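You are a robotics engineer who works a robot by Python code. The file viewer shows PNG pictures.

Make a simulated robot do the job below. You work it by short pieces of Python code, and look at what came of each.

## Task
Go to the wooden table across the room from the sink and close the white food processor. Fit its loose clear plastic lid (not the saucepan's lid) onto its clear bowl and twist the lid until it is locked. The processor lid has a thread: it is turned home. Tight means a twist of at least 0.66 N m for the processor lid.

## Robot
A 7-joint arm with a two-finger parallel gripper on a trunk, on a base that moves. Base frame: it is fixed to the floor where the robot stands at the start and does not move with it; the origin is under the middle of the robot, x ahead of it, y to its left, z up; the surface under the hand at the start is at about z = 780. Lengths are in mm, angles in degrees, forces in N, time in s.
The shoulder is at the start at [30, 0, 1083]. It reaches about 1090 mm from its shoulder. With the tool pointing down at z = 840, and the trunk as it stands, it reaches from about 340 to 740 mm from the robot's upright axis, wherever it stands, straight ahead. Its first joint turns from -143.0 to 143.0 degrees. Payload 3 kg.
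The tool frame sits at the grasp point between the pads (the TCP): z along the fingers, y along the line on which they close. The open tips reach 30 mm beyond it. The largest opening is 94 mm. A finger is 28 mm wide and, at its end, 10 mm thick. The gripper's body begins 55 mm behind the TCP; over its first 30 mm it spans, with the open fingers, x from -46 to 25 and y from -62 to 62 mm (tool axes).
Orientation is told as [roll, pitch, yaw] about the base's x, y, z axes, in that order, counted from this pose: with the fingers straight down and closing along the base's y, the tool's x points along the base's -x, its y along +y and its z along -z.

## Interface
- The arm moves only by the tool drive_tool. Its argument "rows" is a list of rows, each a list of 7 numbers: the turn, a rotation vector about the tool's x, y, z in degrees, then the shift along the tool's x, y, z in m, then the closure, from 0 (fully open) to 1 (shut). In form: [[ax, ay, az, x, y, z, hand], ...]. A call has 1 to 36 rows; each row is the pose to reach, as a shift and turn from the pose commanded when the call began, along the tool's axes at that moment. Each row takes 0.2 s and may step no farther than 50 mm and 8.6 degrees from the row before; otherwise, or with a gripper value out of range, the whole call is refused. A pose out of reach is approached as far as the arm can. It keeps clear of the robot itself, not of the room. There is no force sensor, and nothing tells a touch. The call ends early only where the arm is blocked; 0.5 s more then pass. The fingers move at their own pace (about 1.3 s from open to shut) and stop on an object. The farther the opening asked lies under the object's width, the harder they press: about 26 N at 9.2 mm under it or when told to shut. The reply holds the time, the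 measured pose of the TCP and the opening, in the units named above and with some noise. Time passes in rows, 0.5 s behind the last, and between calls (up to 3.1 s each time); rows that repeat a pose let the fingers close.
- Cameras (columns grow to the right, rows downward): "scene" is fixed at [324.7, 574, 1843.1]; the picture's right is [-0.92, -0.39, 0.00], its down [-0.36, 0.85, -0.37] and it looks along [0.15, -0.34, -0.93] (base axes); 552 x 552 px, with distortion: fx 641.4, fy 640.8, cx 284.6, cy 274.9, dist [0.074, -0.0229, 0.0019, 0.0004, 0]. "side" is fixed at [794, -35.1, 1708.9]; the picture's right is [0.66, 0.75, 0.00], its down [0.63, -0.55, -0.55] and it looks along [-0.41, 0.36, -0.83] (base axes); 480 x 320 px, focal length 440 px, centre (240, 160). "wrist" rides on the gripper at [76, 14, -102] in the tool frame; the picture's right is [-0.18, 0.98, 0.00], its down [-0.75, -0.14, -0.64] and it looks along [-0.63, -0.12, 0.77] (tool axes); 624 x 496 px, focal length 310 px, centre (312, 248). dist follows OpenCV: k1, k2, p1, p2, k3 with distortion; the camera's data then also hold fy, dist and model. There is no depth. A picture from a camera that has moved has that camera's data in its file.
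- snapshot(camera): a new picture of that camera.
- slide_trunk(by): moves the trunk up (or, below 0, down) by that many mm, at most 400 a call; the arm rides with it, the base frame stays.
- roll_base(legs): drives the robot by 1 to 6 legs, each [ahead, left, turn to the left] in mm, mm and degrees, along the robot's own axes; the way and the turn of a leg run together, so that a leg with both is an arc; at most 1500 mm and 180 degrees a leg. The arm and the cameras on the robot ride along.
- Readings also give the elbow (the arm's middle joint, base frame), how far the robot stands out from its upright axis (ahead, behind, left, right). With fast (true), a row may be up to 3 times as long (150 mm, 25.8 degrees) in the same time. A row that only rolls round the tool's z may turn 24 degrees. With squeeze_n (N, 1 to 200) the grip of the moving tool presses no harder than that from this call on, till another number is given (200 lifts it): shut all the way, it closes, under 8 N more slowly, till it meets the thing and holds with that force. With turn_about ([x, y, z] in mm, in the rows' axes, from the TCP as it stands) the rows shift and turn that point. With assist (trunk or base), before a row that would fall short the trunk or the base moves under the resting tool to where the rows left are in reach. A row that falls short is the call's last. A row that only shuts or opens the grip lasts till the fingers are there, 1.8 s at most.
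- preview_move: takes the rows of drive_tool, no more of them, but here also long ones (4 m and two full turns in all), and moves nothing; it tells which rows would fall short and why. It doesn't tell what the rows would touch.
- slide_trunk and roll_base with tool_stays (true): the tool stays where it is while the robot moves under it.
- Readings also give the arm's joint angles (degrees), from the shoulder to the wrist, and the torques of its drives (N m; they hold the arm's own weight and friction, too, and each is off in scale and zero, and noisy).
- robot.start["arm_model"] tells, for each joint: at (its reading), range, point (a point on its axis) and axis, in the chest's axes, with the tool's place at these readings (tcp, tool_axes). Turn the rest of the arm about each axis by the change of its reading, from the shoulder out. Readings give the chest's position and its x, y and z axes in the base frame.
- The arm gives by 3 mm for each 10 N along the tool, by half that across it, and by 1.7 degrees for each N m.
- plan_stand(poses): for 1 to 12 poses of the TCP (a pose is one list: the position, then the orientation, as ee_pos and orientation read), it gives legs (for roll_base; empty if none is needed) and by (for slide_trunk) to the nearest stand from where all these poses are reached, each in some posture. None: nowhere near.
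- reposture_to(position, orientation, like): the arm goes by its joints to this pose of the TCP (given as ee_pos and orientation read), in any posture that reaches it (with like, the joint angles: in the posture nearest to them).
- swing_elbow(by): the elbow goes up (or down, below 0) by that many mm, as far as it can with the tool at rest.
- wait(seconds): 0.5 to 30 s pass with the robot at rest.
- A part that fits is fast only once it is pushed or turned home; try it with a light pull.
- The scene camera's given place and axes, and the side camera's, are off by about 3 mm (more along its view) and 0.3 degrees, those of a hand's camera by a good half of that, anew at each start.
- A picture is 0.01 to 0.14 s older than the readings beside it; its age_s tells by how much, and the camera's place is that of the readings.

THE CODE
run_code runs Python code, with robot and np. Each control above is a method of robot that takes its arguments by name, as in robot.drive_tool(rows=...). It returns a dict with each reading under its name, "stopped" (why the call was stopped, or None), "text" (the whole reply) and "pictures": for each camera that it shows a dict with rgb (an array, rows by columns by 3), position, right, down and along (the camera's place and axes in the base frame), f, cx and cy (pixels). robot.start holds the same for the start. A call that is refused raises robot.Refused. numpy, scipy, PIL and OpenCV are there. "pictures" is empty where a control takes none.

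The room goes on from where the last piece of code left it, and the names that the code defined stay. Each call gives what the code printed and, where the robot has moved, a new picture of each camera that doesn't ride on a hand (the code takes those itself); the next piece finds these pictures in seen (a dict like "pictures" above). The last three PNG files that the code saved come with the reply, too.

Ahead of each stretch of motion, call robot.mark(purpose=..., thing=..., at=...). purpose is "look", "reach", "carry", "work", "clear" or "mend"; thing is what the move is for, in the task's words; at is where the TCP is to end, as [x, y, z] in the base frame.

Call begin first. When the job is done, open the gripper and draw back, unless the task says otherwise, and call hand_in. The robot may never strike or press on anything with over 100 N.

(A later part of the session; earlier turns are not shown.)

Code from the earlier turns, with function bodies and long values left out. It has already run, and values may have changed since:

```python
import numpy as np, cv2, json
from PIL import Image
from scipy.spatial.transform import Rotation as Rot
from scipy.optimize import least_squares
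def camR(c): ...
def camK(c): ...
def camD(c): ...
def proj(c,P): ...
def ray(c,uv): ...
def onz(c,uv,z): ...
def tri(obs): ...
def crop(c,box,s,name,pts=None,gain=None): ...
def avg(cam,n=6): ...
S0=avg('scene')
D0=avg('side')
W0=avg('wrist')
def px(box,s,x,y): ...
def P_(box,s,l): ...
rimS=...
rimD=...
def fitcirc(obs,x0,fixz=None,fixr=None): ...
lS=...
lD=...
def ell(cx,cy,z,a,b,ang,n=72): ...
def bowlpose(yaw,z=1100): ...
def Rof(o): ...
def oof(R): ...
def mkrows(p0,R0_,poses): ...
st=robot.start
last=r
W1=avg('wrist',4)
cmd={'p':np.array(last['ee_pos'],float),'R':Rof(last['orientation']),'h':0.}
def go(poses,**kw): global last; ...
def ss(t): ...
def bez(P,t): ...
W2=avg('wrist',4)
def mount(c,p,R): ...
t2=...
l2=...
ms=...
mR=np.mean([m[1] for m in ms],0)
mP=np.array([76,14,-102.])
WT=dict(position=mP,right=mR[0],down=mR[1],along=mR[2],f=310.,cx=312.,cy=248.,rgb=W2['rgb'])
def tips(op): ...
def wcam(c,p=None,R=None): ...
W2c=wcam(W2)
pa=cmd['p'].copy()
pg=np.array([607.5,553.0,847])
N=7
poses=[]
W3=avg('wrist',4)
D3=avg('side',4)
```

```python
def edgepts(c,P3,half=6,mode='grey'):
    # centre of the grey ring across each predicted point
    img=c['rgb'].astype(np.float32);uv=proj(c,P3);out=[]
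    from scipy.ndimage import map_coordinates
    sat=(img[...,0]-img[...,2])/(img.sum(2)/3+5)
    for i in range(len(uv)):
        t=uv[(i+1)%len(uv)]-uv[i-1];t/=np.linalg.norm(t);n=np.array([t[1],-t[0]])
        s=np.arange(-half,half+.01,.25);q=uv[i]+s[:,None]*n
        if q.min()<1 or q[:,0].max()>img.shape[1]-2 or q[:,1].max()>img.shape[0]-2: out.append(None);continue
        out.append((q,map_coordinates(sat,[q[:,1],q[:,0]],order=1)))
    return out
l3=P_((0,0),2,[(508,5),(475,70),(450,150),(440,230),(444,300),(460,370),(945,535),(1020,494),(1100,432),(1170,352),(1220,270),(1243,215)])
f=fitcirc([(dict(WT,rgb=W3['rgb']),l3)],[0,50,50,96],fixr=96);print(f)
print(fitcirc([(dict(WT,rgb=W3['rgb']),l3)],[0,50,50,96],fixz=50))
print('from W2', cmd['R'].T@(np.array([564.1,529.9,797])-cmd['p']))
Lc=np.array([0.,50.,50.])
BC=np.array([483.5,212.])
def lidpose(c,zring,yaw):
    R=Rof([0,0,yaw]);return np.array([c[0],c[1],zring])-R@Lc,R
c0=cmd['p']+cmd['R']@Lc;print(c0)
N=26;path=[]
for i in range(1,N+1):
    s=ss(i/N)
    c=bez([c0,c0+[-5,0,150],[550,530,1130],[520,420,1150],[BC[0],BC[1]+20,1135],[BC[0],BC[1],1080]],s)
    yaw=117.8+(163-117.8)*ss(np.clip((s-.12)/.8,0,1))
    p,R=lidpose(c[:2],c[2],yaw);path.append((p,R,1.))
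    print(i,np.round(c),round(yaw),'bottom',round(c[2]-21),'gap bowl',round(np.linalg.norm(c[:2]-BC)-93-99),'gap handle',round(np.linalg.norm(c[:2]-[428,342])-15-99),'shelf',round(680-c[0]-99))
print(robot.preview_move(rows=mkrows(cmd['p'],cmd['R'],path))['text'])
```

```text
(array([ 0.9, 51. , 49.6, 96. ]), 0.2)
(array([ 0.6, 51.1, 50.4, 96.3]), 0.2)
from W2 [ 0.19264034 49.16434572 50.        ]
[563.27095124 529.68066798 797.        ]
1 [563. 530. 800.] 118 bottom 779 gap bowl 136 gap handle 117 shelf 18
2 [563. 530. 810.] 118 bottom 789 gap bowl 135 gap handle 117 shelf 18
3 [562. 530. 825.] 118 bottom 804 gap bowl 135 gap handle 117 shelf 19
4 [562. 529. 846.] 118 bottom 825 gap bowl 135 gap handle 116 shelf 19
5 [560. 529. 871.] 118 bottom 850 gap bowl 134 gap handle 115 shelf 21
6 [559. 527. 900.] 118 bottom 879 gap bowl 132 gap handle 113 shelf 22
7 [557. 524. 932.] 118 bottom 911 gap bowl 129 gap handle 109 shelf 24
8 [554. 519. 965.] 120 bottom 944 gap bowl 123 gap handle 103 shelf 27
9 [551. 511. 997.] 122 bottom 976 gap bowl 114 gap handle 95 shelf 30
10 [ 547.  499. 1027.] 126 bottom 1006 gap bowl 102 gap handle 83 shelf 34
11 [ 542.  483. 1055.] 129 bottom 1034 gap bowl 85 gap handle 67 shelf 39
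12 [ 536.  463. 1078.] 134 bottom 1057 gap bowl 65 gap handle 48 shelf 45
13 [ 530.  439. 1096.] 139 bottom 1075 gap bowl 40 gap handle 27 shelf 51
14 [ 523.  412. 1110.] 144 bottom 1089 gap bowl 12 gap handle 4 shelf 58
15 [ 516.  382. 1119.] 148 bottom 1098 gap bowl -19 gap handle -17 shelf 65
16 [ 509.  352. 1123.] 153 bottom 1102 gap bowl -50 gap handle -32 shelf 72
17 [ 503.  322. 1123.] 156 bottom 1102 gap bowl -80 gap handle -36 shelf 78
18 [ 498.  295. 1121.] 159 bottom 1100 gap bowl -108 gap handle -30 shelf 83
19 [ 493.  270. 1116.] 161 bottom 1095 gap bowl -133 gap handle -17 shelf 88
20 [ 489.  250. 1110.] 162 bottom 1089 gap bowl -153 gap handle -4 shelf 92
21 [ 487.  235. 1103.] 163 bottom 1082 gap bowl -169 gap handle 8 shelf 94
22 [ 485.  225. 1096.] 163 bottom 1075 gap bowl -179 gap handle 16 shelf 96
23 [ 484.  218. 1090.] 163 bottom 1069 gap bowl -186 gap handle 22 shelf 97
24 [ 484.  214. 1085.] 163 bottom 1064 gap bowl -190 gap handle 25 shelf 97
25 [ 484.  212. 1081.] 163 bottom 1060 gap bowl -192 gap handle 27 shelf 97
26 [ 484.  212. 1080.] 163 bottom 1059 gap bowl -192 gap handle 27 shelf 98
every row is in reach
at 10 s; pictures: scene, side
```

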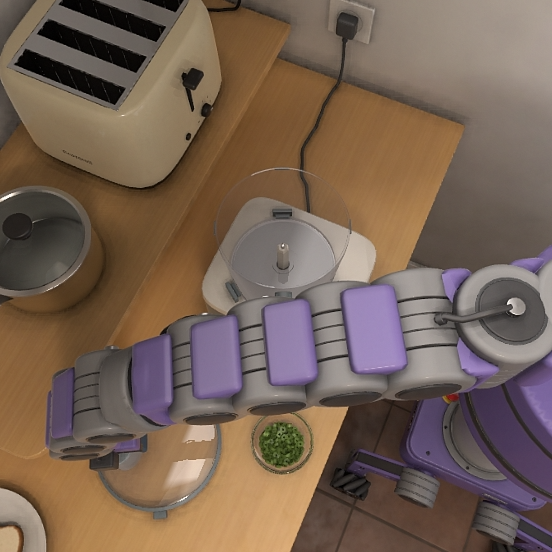

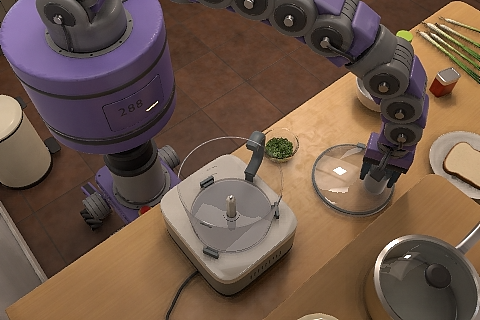

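```python
robot.mark(purpose='carry',thing='clear plastic processor lid',at=[float(round(path[-1][0][0])),float(round(path[-1][0][1])),1096.])
r=go(path)
W4=avg('wrist',4);D4=avg('side',6);S4=avg('scene',6)
Image.fromarray(W4['rgb']).resize((1248,992),Image.LANCZOS).save('w.png')
crop(D4,(160,90,310,270),8,'c.png');crop(S4,(190,130,390,370),6,'a.png')
```

```text
stopped None t 15.9 pos [496.8, 258.1, 1131.1] ori [-0.3, 0.1, 162.8] open 52.7 
  q [-13.5, 8.6, 9.7, 25.6, -21.9, 17.4, -144.2] 
  tau [0.38, -16.65, -1.93, -5.0, 0.06, 0.05, -0.15] cmd [ 498.1  259.8 1130. ] [  0.   0. 163.]
at 16 s; pictures: scene, side, w.png, c.png, a.png
```

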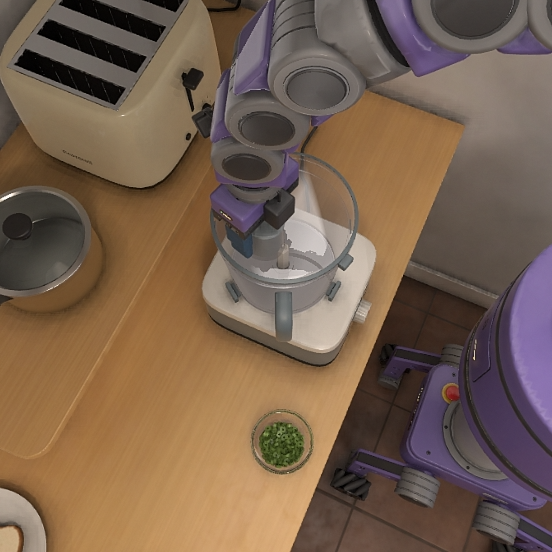

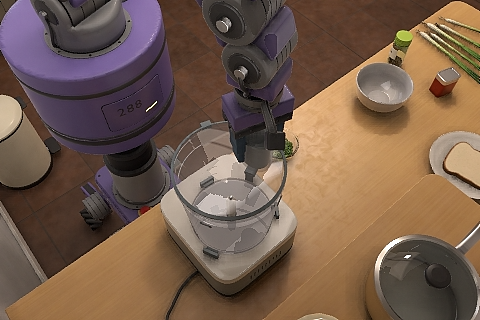

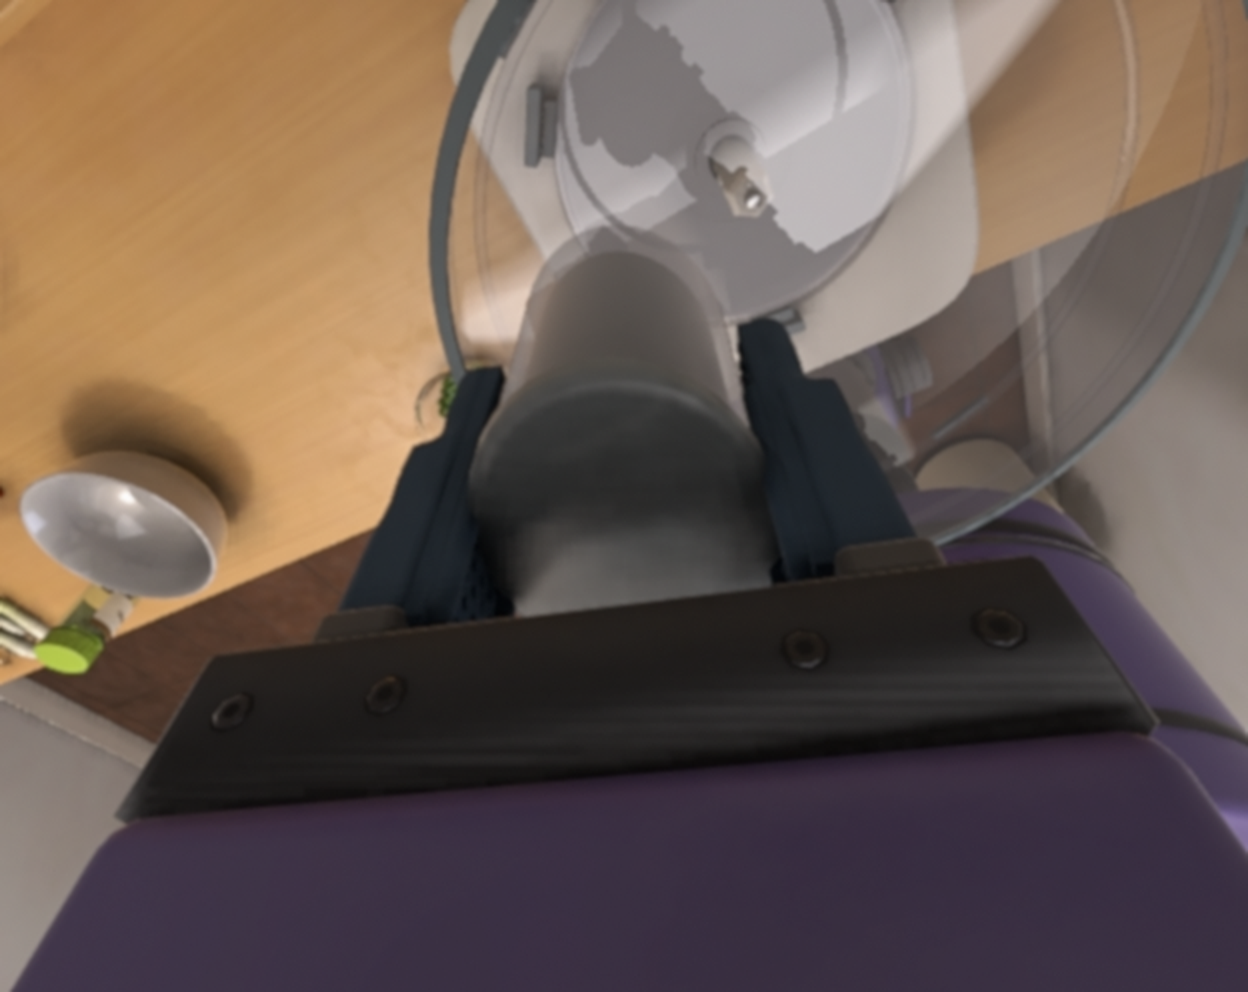

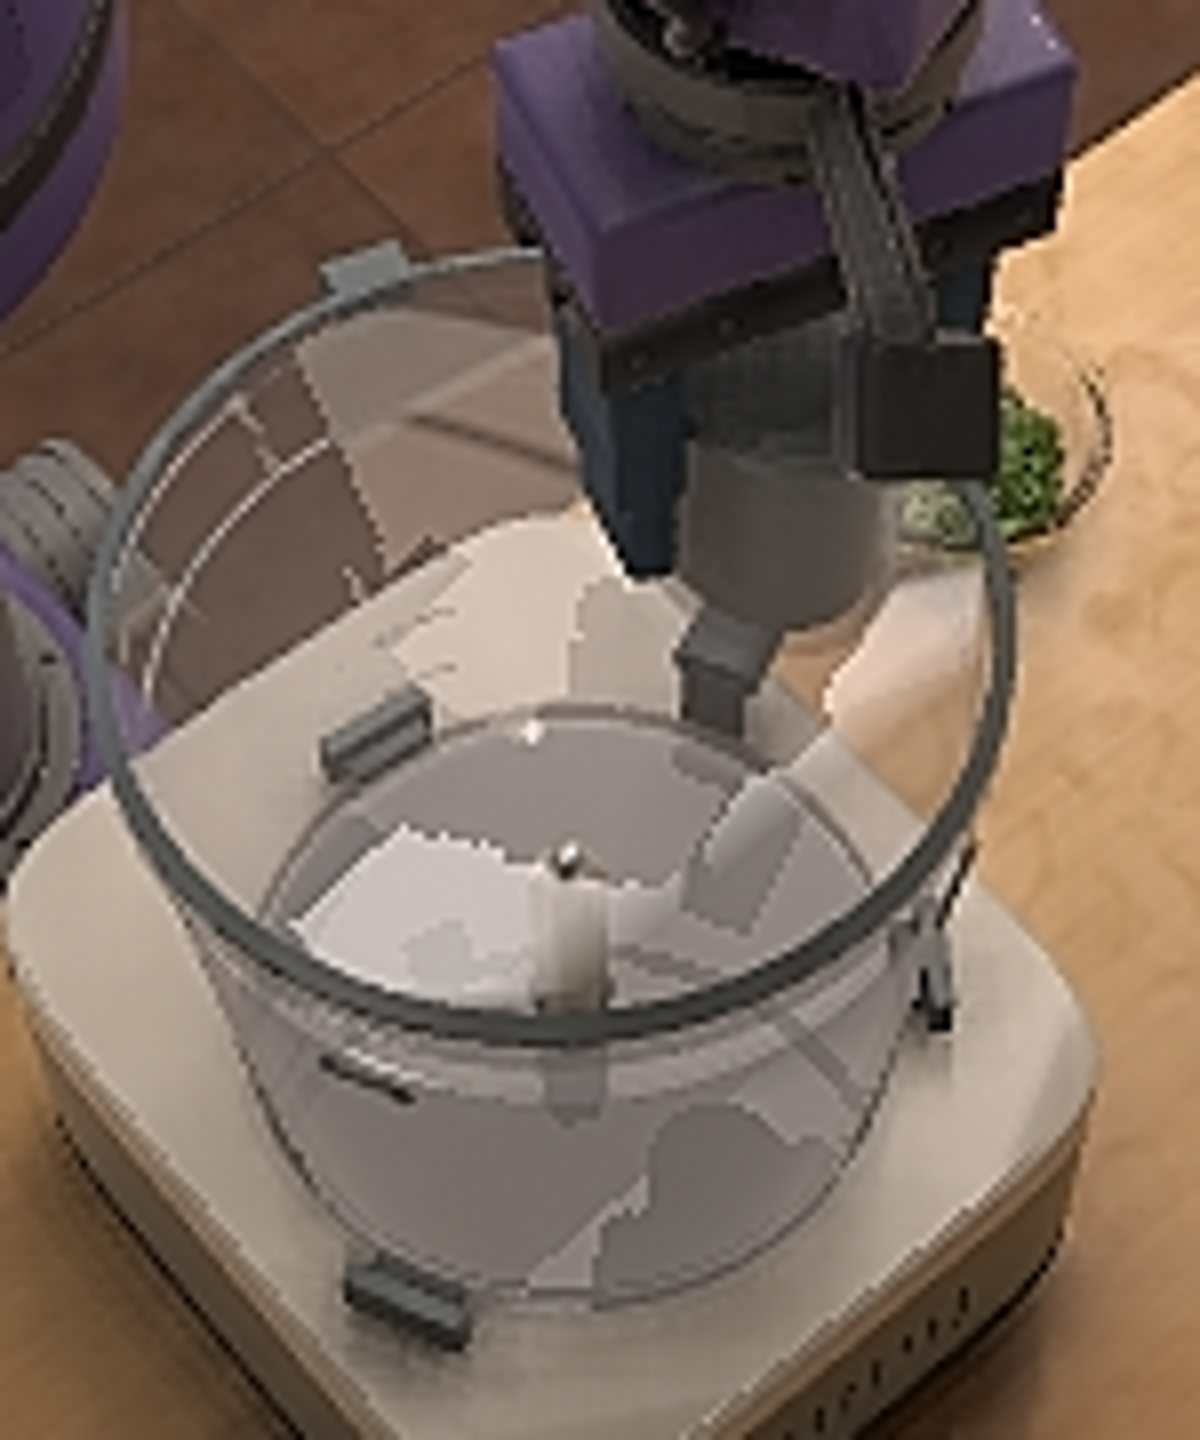

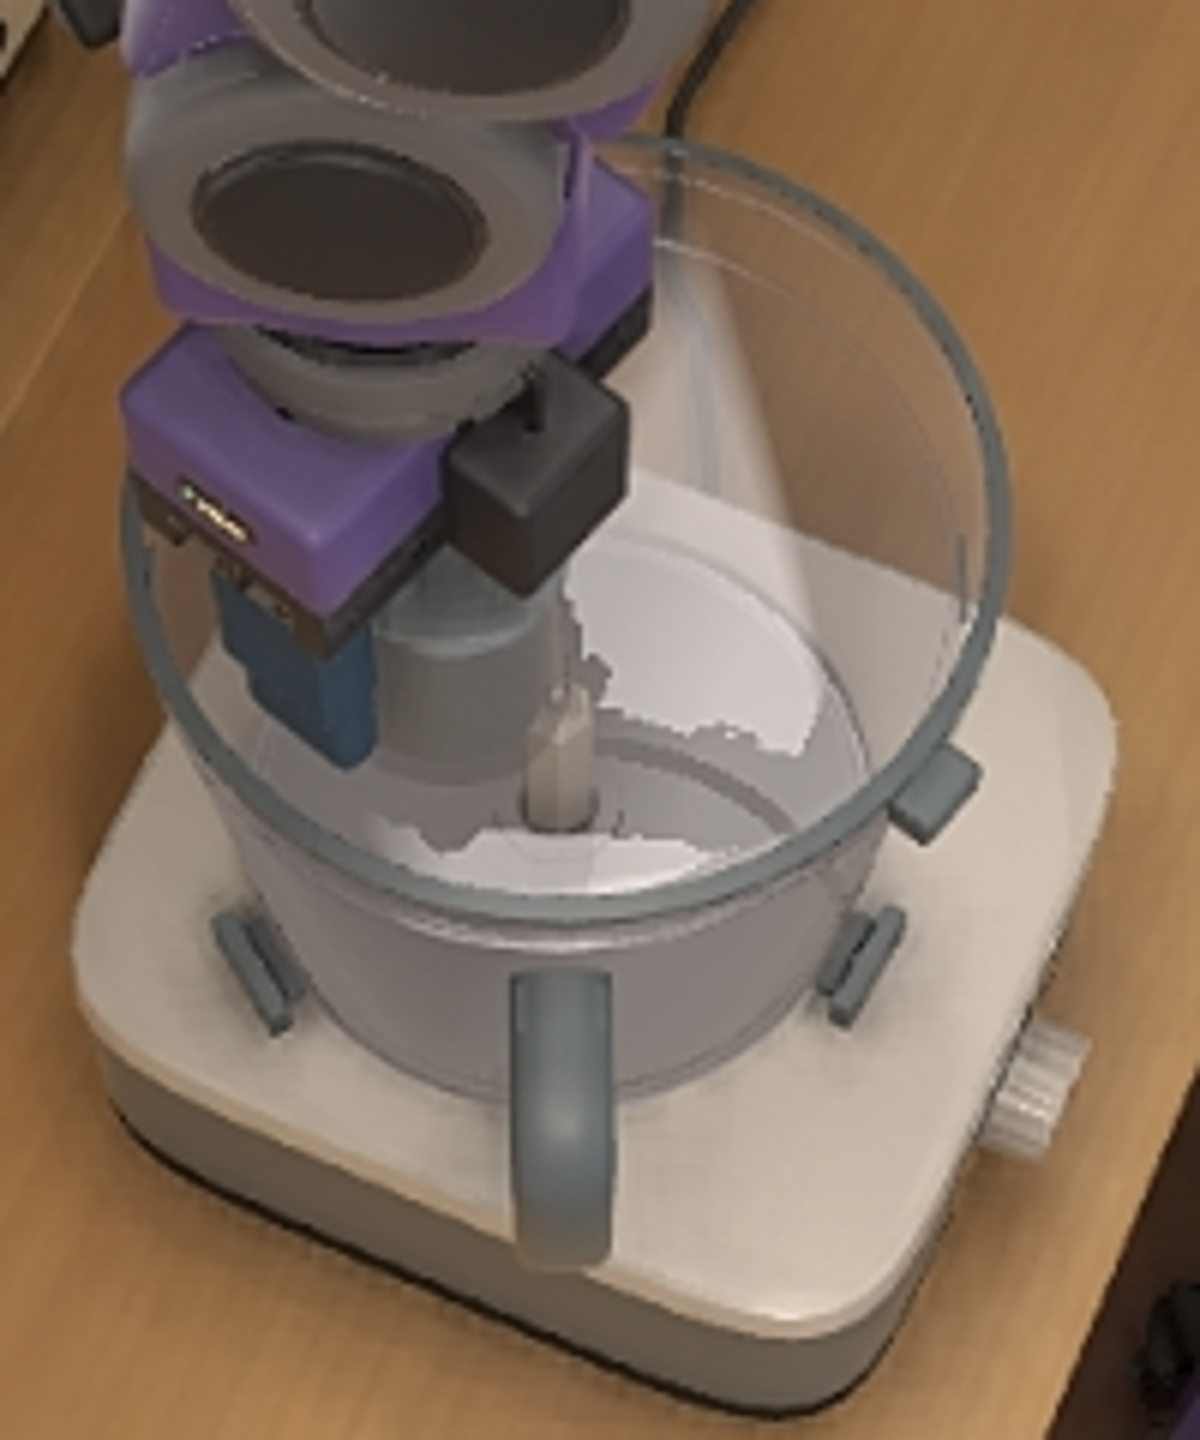

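```python
l4S=P_((190,130),6,[(640,141),(720,157),(820,207),(910,290),(975,400),(1001,510),(990,610),(950,720),(870,805),(780,865),(670,902),(560,912),(450,896),(340,852),(240,778),(170,680),(138,590),(132,500)])
l4D=P_((160,90),8,[(520,258),(440,270),(300,325),(210,400),(140,495),(102,600),(98,680),(118,780),(175,875),(260,950),(370,1003),(480,1026),(570,1029),(680,1012),(790,965),(890,890),(965,790),(1003,680),(1000,580),(975,500)])
print('lid SD',fitcirc([(S4,l4S),(D4,l4D)],[483,212,1080,96]))
print('lid S',fitcirc([(S4,l4S)],[483,212,1080,96],fixr=96),'lid D',fitcirc([(D4,l4D)],[483,212,1080,96],fixr=96))
print('rim S',fitcirc([(S0,rimS)],[483,212,1044,92.7],fixz=1043.8),'rim D',fitcirc([(D0,rimD)],[483,212,1044,92.7],fixz=1043.8))
def circ3(p,n=720):
    R=Rot.from_rotvec([p[4],p[5],0],degrees=True).as_matrix();t=np.linspace(0,2*np.pi,n,endpoint=False)
    return np.c_[p[3]*np.cos(t),p[3]*np.sin(t),np.zeros(n)]@R.T+p[:3]
def fit3(obs,x0):
    def res(p):
        C3=circ3(p,360);out=[]
        for c,uv in obs:
            a=proj(c,C3);d=np.linalg.norm(uv[:,None]-a[None],axis=2);k=d.argmin(1)
            t=a[(k+1)%360]-a[k-1];t/=np.linalg.norm(t,axis=1)[:,None];e=uv-a[k]
            out.append(e[:,0]*t[:,1]-e[:,1]*t[:,0])
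        return np.concatenate(out)
    s=least_squares(res,np.array(x0,float),diff_step=None,x_scale=1,loss='soft_l1',f_scale=.5);return np.round(s.x,2),round(float(np.sqrt(np.mean(s.fun**2))),2)
print('lid tilt',fit3([(S4,l4S),(D4,l4D)],[483,212,1080,96,0,0]))
print('rim tilt',fit3([(S0,rimS),(D0,rimD)],[483,212,1044,92.7,0,0]))
print('lid on table tilt',fit3([(S0,lS),(D0,lD)],[561,529,801,96,0,0]))
crop(W4,(200,0,624,290),4,'a.png')
```

```text
lid SD (array([ 479. ,  213. , 1081.3,   96.2]), 0.46)
lid S (array([ 478.5,  213.5, 1082.8,   96. ]), 0.4) lid D (array([ 479.7,  213.2, 1081.7,   96. ]), 0.39)
rim S (array([ 481.5,  211.8, 1044. ,   92.6]), 0.34) rim D (array([ 483. ,  213.1, 1044. ,   92.9]), 0.41)
lid tilt (array([ 4.79020e+02,  2.12950e+02,  1.08168e+03,  9.64000e+01,
        7.90000e-01, -1.11000e+00]), 0.38)
rim tilt (array([4.82040e+02, 2.12220e+02, 1.04397e+03, 9.27100e+01, 4.10000e-01,
       3.10000e-01]), 0.56)
lid on table tilt (array([ 5.6039e+02,  5.2886e+02,  8.0211e+02,  9.5760e+01,  9.9000e-01,
       -1.6000e-01]), 0.65)
at 16 s; pictures: a.png
```

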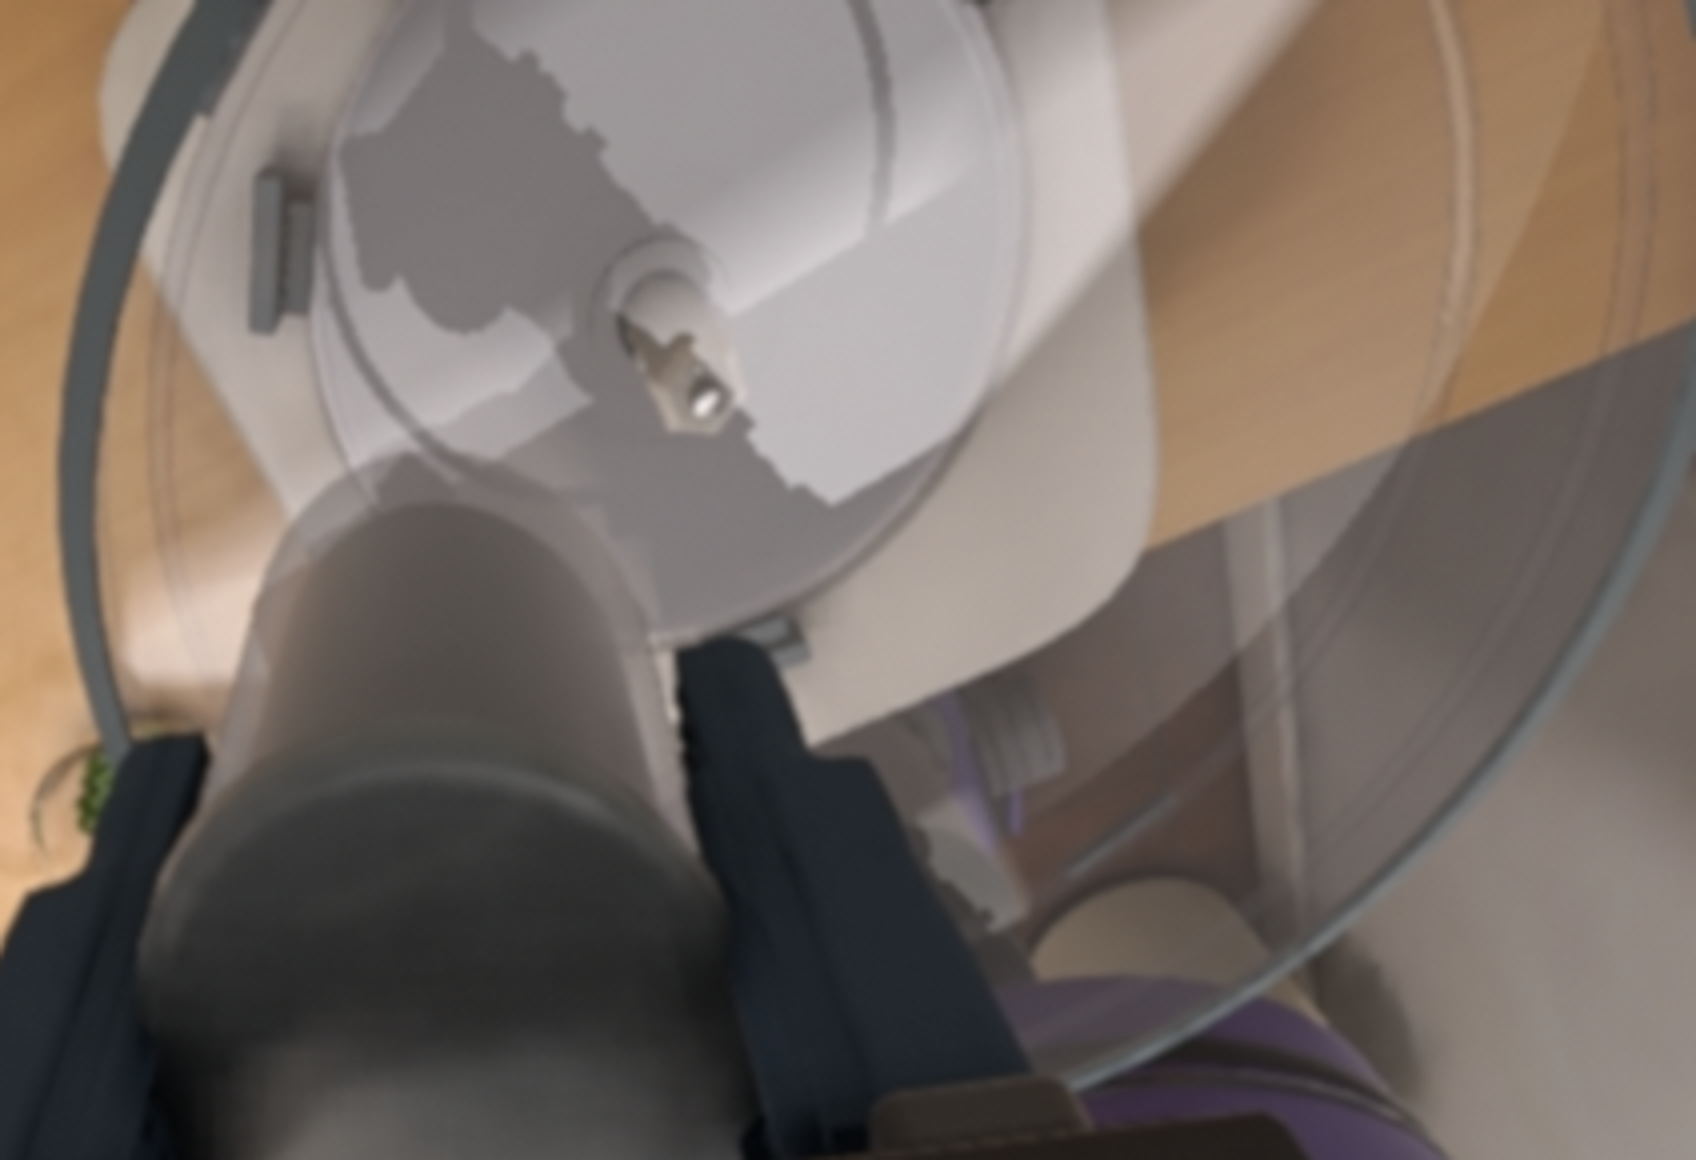

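```python
r4=P_((200,0),4,[(290,5),(230,110),(185,220),(162,340),(158,440),(172,560),(205,660),(1440,10),(1462,130),(1462,250),(1440,390),(1400,500),(1340,610),(1280,690),(1180,790),(1070,875)])
l4=P_((200,0),4,[(150,150),(110,260),(85,380),(78,490),(85,610),(110,730),(1100,1078),(1250,988),(1400,872),(1520,742),(1610,615),(1680,480)])
W4c=wcam(W4)
print('rim',fitcirc([(W4c,r4)],[483,212,1044,92.7],fixr=92.7))
print('lid',fitcirc([(W4c,l4)],[483,212,1080,96],fixr=96.))
print('lid in tool',fitcirc([(WT,l4)],[0,50,50,96],fixr=96.))
print('spindle',onz(W4c,px((200,0),4,706,401),980))
sk=P_((200,0),4,[(1622,20),(1640,200),(1618,380),(1572,510),(1500,630),(1400,745)])
for z in (60,65,70):
    Q=onz(WT,sk,z);print(z,np.round(np.linalg.norm(Q[:,:2]-[.9,51],axis=1),1))
Q=onz(D4,P_((160,90),8,[(235,400),(170,480),(125,560)]),1081);
for z in (1081,1072,1066,1061):
    print(z,np.round(np.linalg.norm(onz(D4,P_((160,90),8,[(235,400),(170,480),(125,560)]),z)[:,:2]-[479.7,213.2],axis=1),1),np.round(np.linalg.norm(onz(S4,P_((190,130),6,[(640,172),(720,188),(820,235),(560,950)]),z)[:,:2]-[478.5,213.5],axis=1),1))
```

```text
rim (array([ 484.9,  211. , 1041.7,   92.7]), 0.62)
lid (array([ 483.6,  211.1, 1081.8,   96. ]), 0.59)
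lid in tool (array([ 0.3, 50.9, 48.2, 96. ]), 0.59)
spindle [[486.6565379  211.19618652 980.        ]]
60 [93.7 94.  94.8 94.9 93.7 91.2]
65 [96.4 97.3 98.6 99.1 98.3 96. ]
70 [ 99.2 100.6 102.5 103.4 102.9 100.9]
1081 [90.8 90.5 92.4] [ 89.   90.2  91.2 104. ]
1072 [96.  94.5 95.1] [ 94.6  95.5  95.9 100.6]
1066 [99.6 97.3 97.1] [98.3 99.1 99.1 98.3]
1061 [102.7  99.7  98.8] [101.4 102.1 101.7  96.4]
at 16 s; pictures: none, as the robot has not moved
```

```python
from scipy.ndimage import map_coordinates
def prof(c,a,b,n=33):
    q=np.linspace(a,b,n);im=c['rgb'].astype(float)
    return np.stack([map_coordinates(im[...,k],[q[:,1],q[:,0]],order=1) for k in range(3)],1)
def side_by(cs,box,s,name):
    ims=[np.array(Image.fromarray(c['rgb']).crop(box).resize(((box[2]-box[0])*s,(box[3]-box[1])*s),Image.BICUBIC)) for c in cs]
    Image.fromarray(np.hstack(ims)).save(name)
ring=circ3([.9,51,49.6,96,0,0],200)
def ov(c,box,s,pts):
    crop(c,box,s,'tmp.png',pts);a=np.array(Image.open('tmp.png'));return a
a=np.hstack([ov(W3,(205,0,275,200),5,proj(WT,ring)),ov(W4,(205,0,275,200),5,proj(WT,ring))])
b=np.hstack([ov(W3,(460,80,624,280),5,proj(WT,ring)),ov(W4,(460,80,624,280),5,proj(WT,ring))])
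import os;os.remove('tmp.png')
Image.fromarray(a).save('a.png');Image.fromarray(b).save('b.png')
M=np.vstack([circ3([479,213,1081.3,96.2,0,0],120),circ3([482,212.1,1043.8,92.7,0,0],120)])
crop(D4,(160,110,310,260),9,'c.png',proj(D4,M))
```

```text
at 16 s; pictures: a.png, b.png, c.png
```

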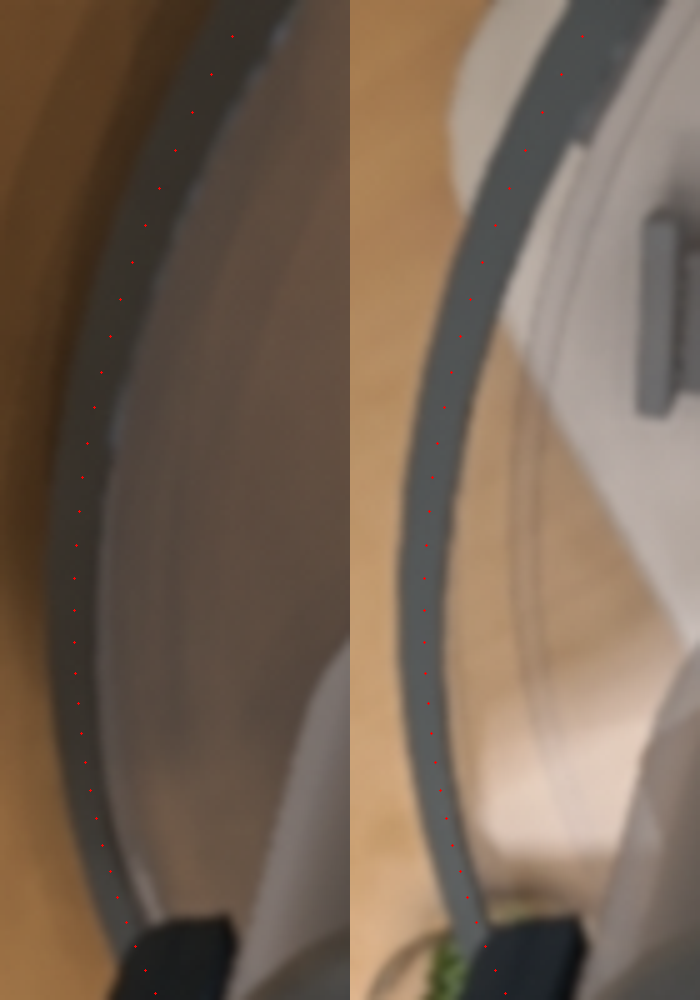

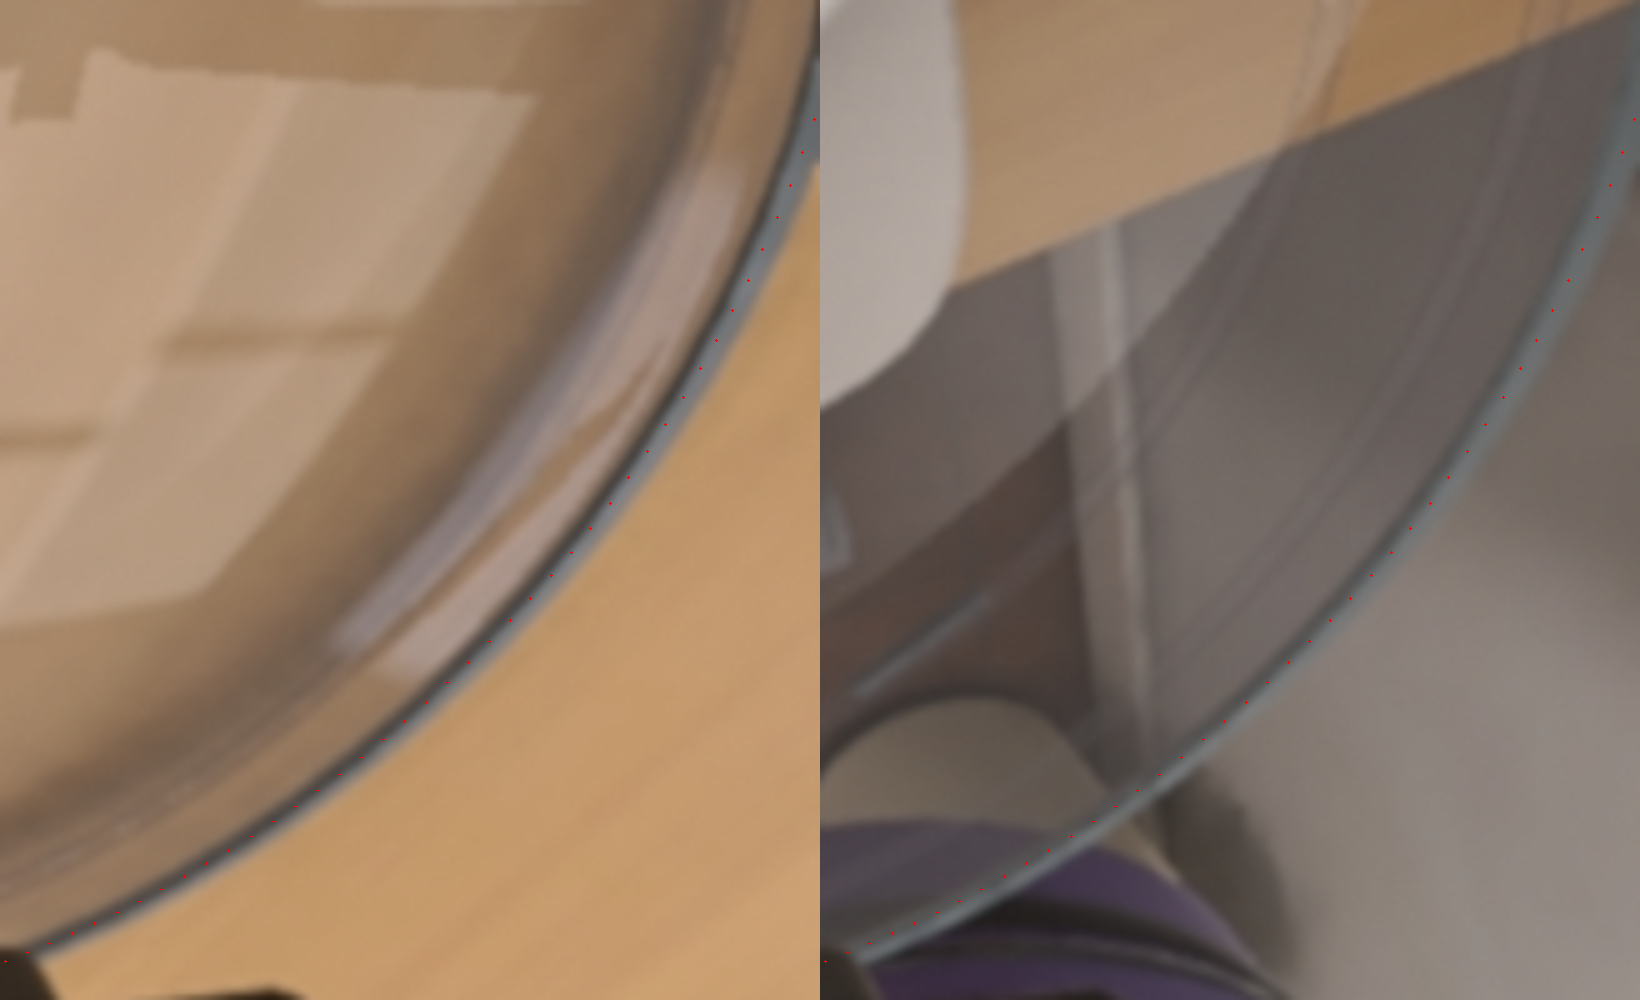

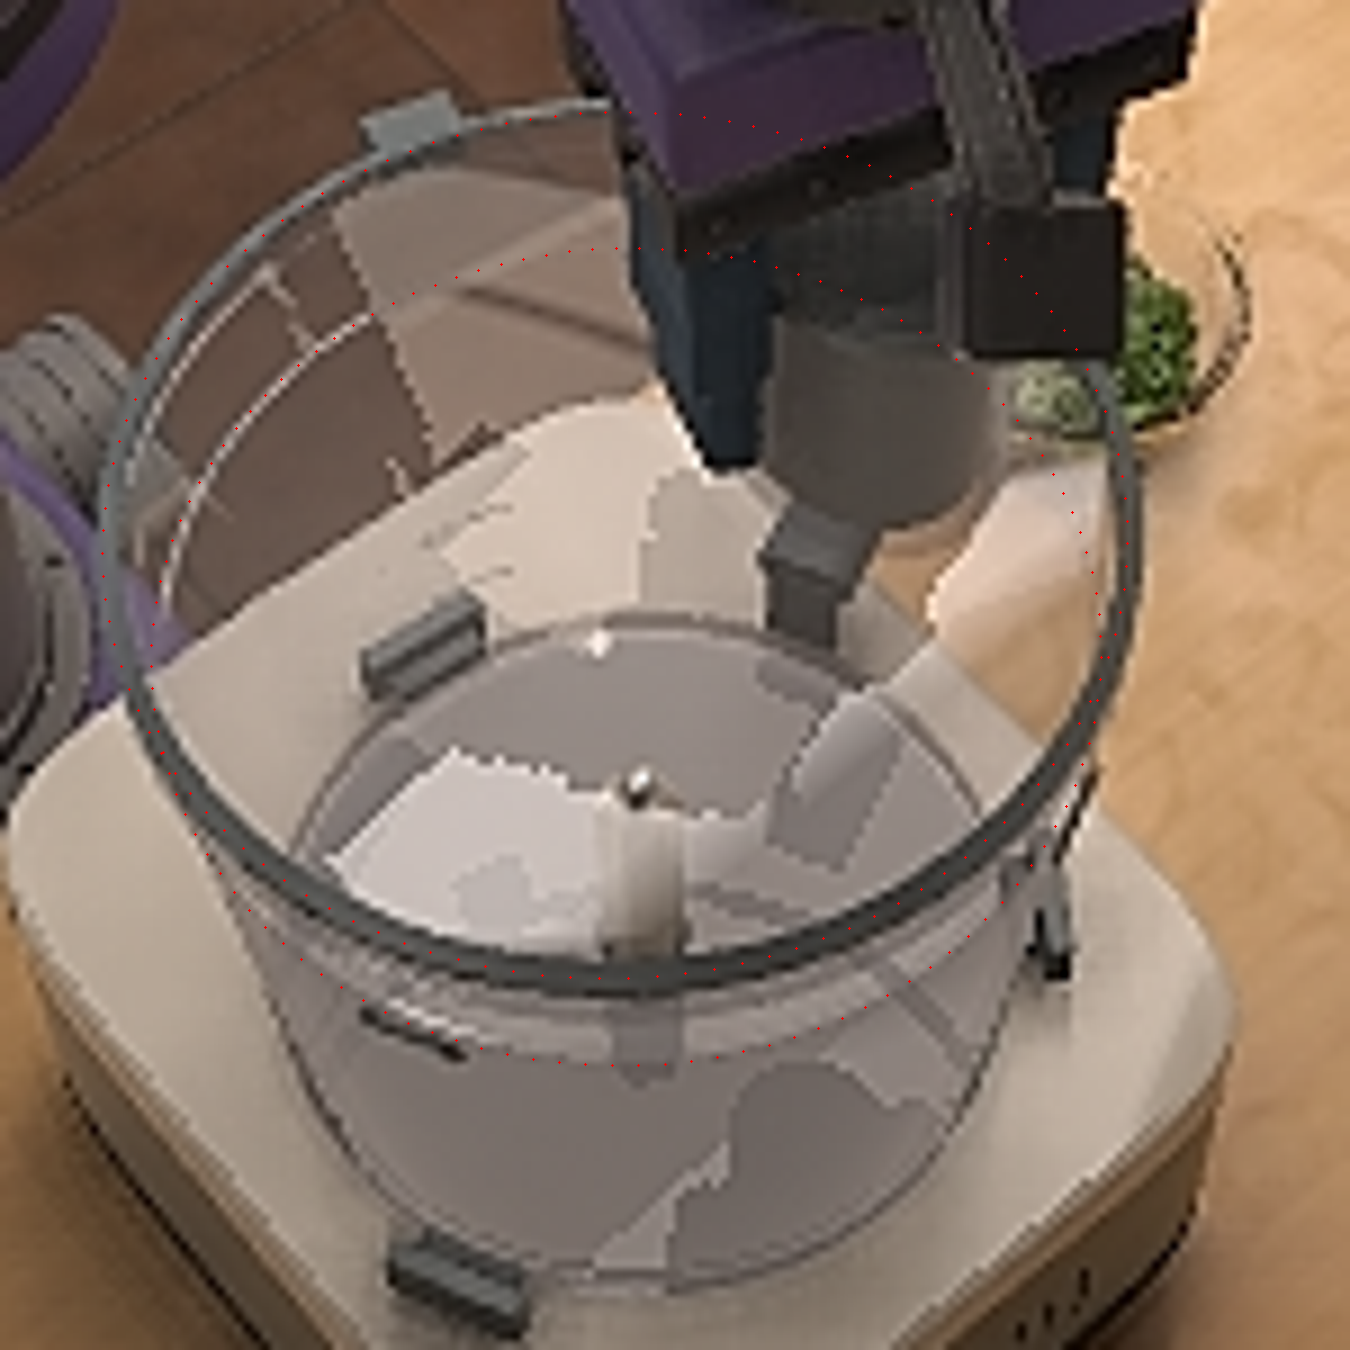

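```python
pa=cmd['p'].copy();pb=pa+[2.5,-0.5,-18];N=4
r=go([(pa+(pb-pa)*ss(i/N),cmd['R'],1.) for i in range(1,N+1)])
W5=avg('wrist',4);D5=avg('side',6);S5=avg('scene',6)
crop(W5,(200,0,624,290),4,'w.png')
crop(D5,(160,110,310,260),9,'c.png');crop(S5,(190,130,390,370),6,'a.png')
```

```text
stopped None t 17.1 pos [499.9, 259.7, 1112.7] ori [-0.3, 0.1, 162.8] open 52.7 
  q [-13.1, 9.3, 9.6, 25.9, -22.3, 16.4, -144.0] 
  tau [0.24, -17.54, -1.98, -5.72, 0.09, 0.02, -0.13] cmd [ 500.6  259.3 1112. ] [  0.   0. 163.]
at 17 s; pictures: scene, side, w.png, c.png, a.png
```

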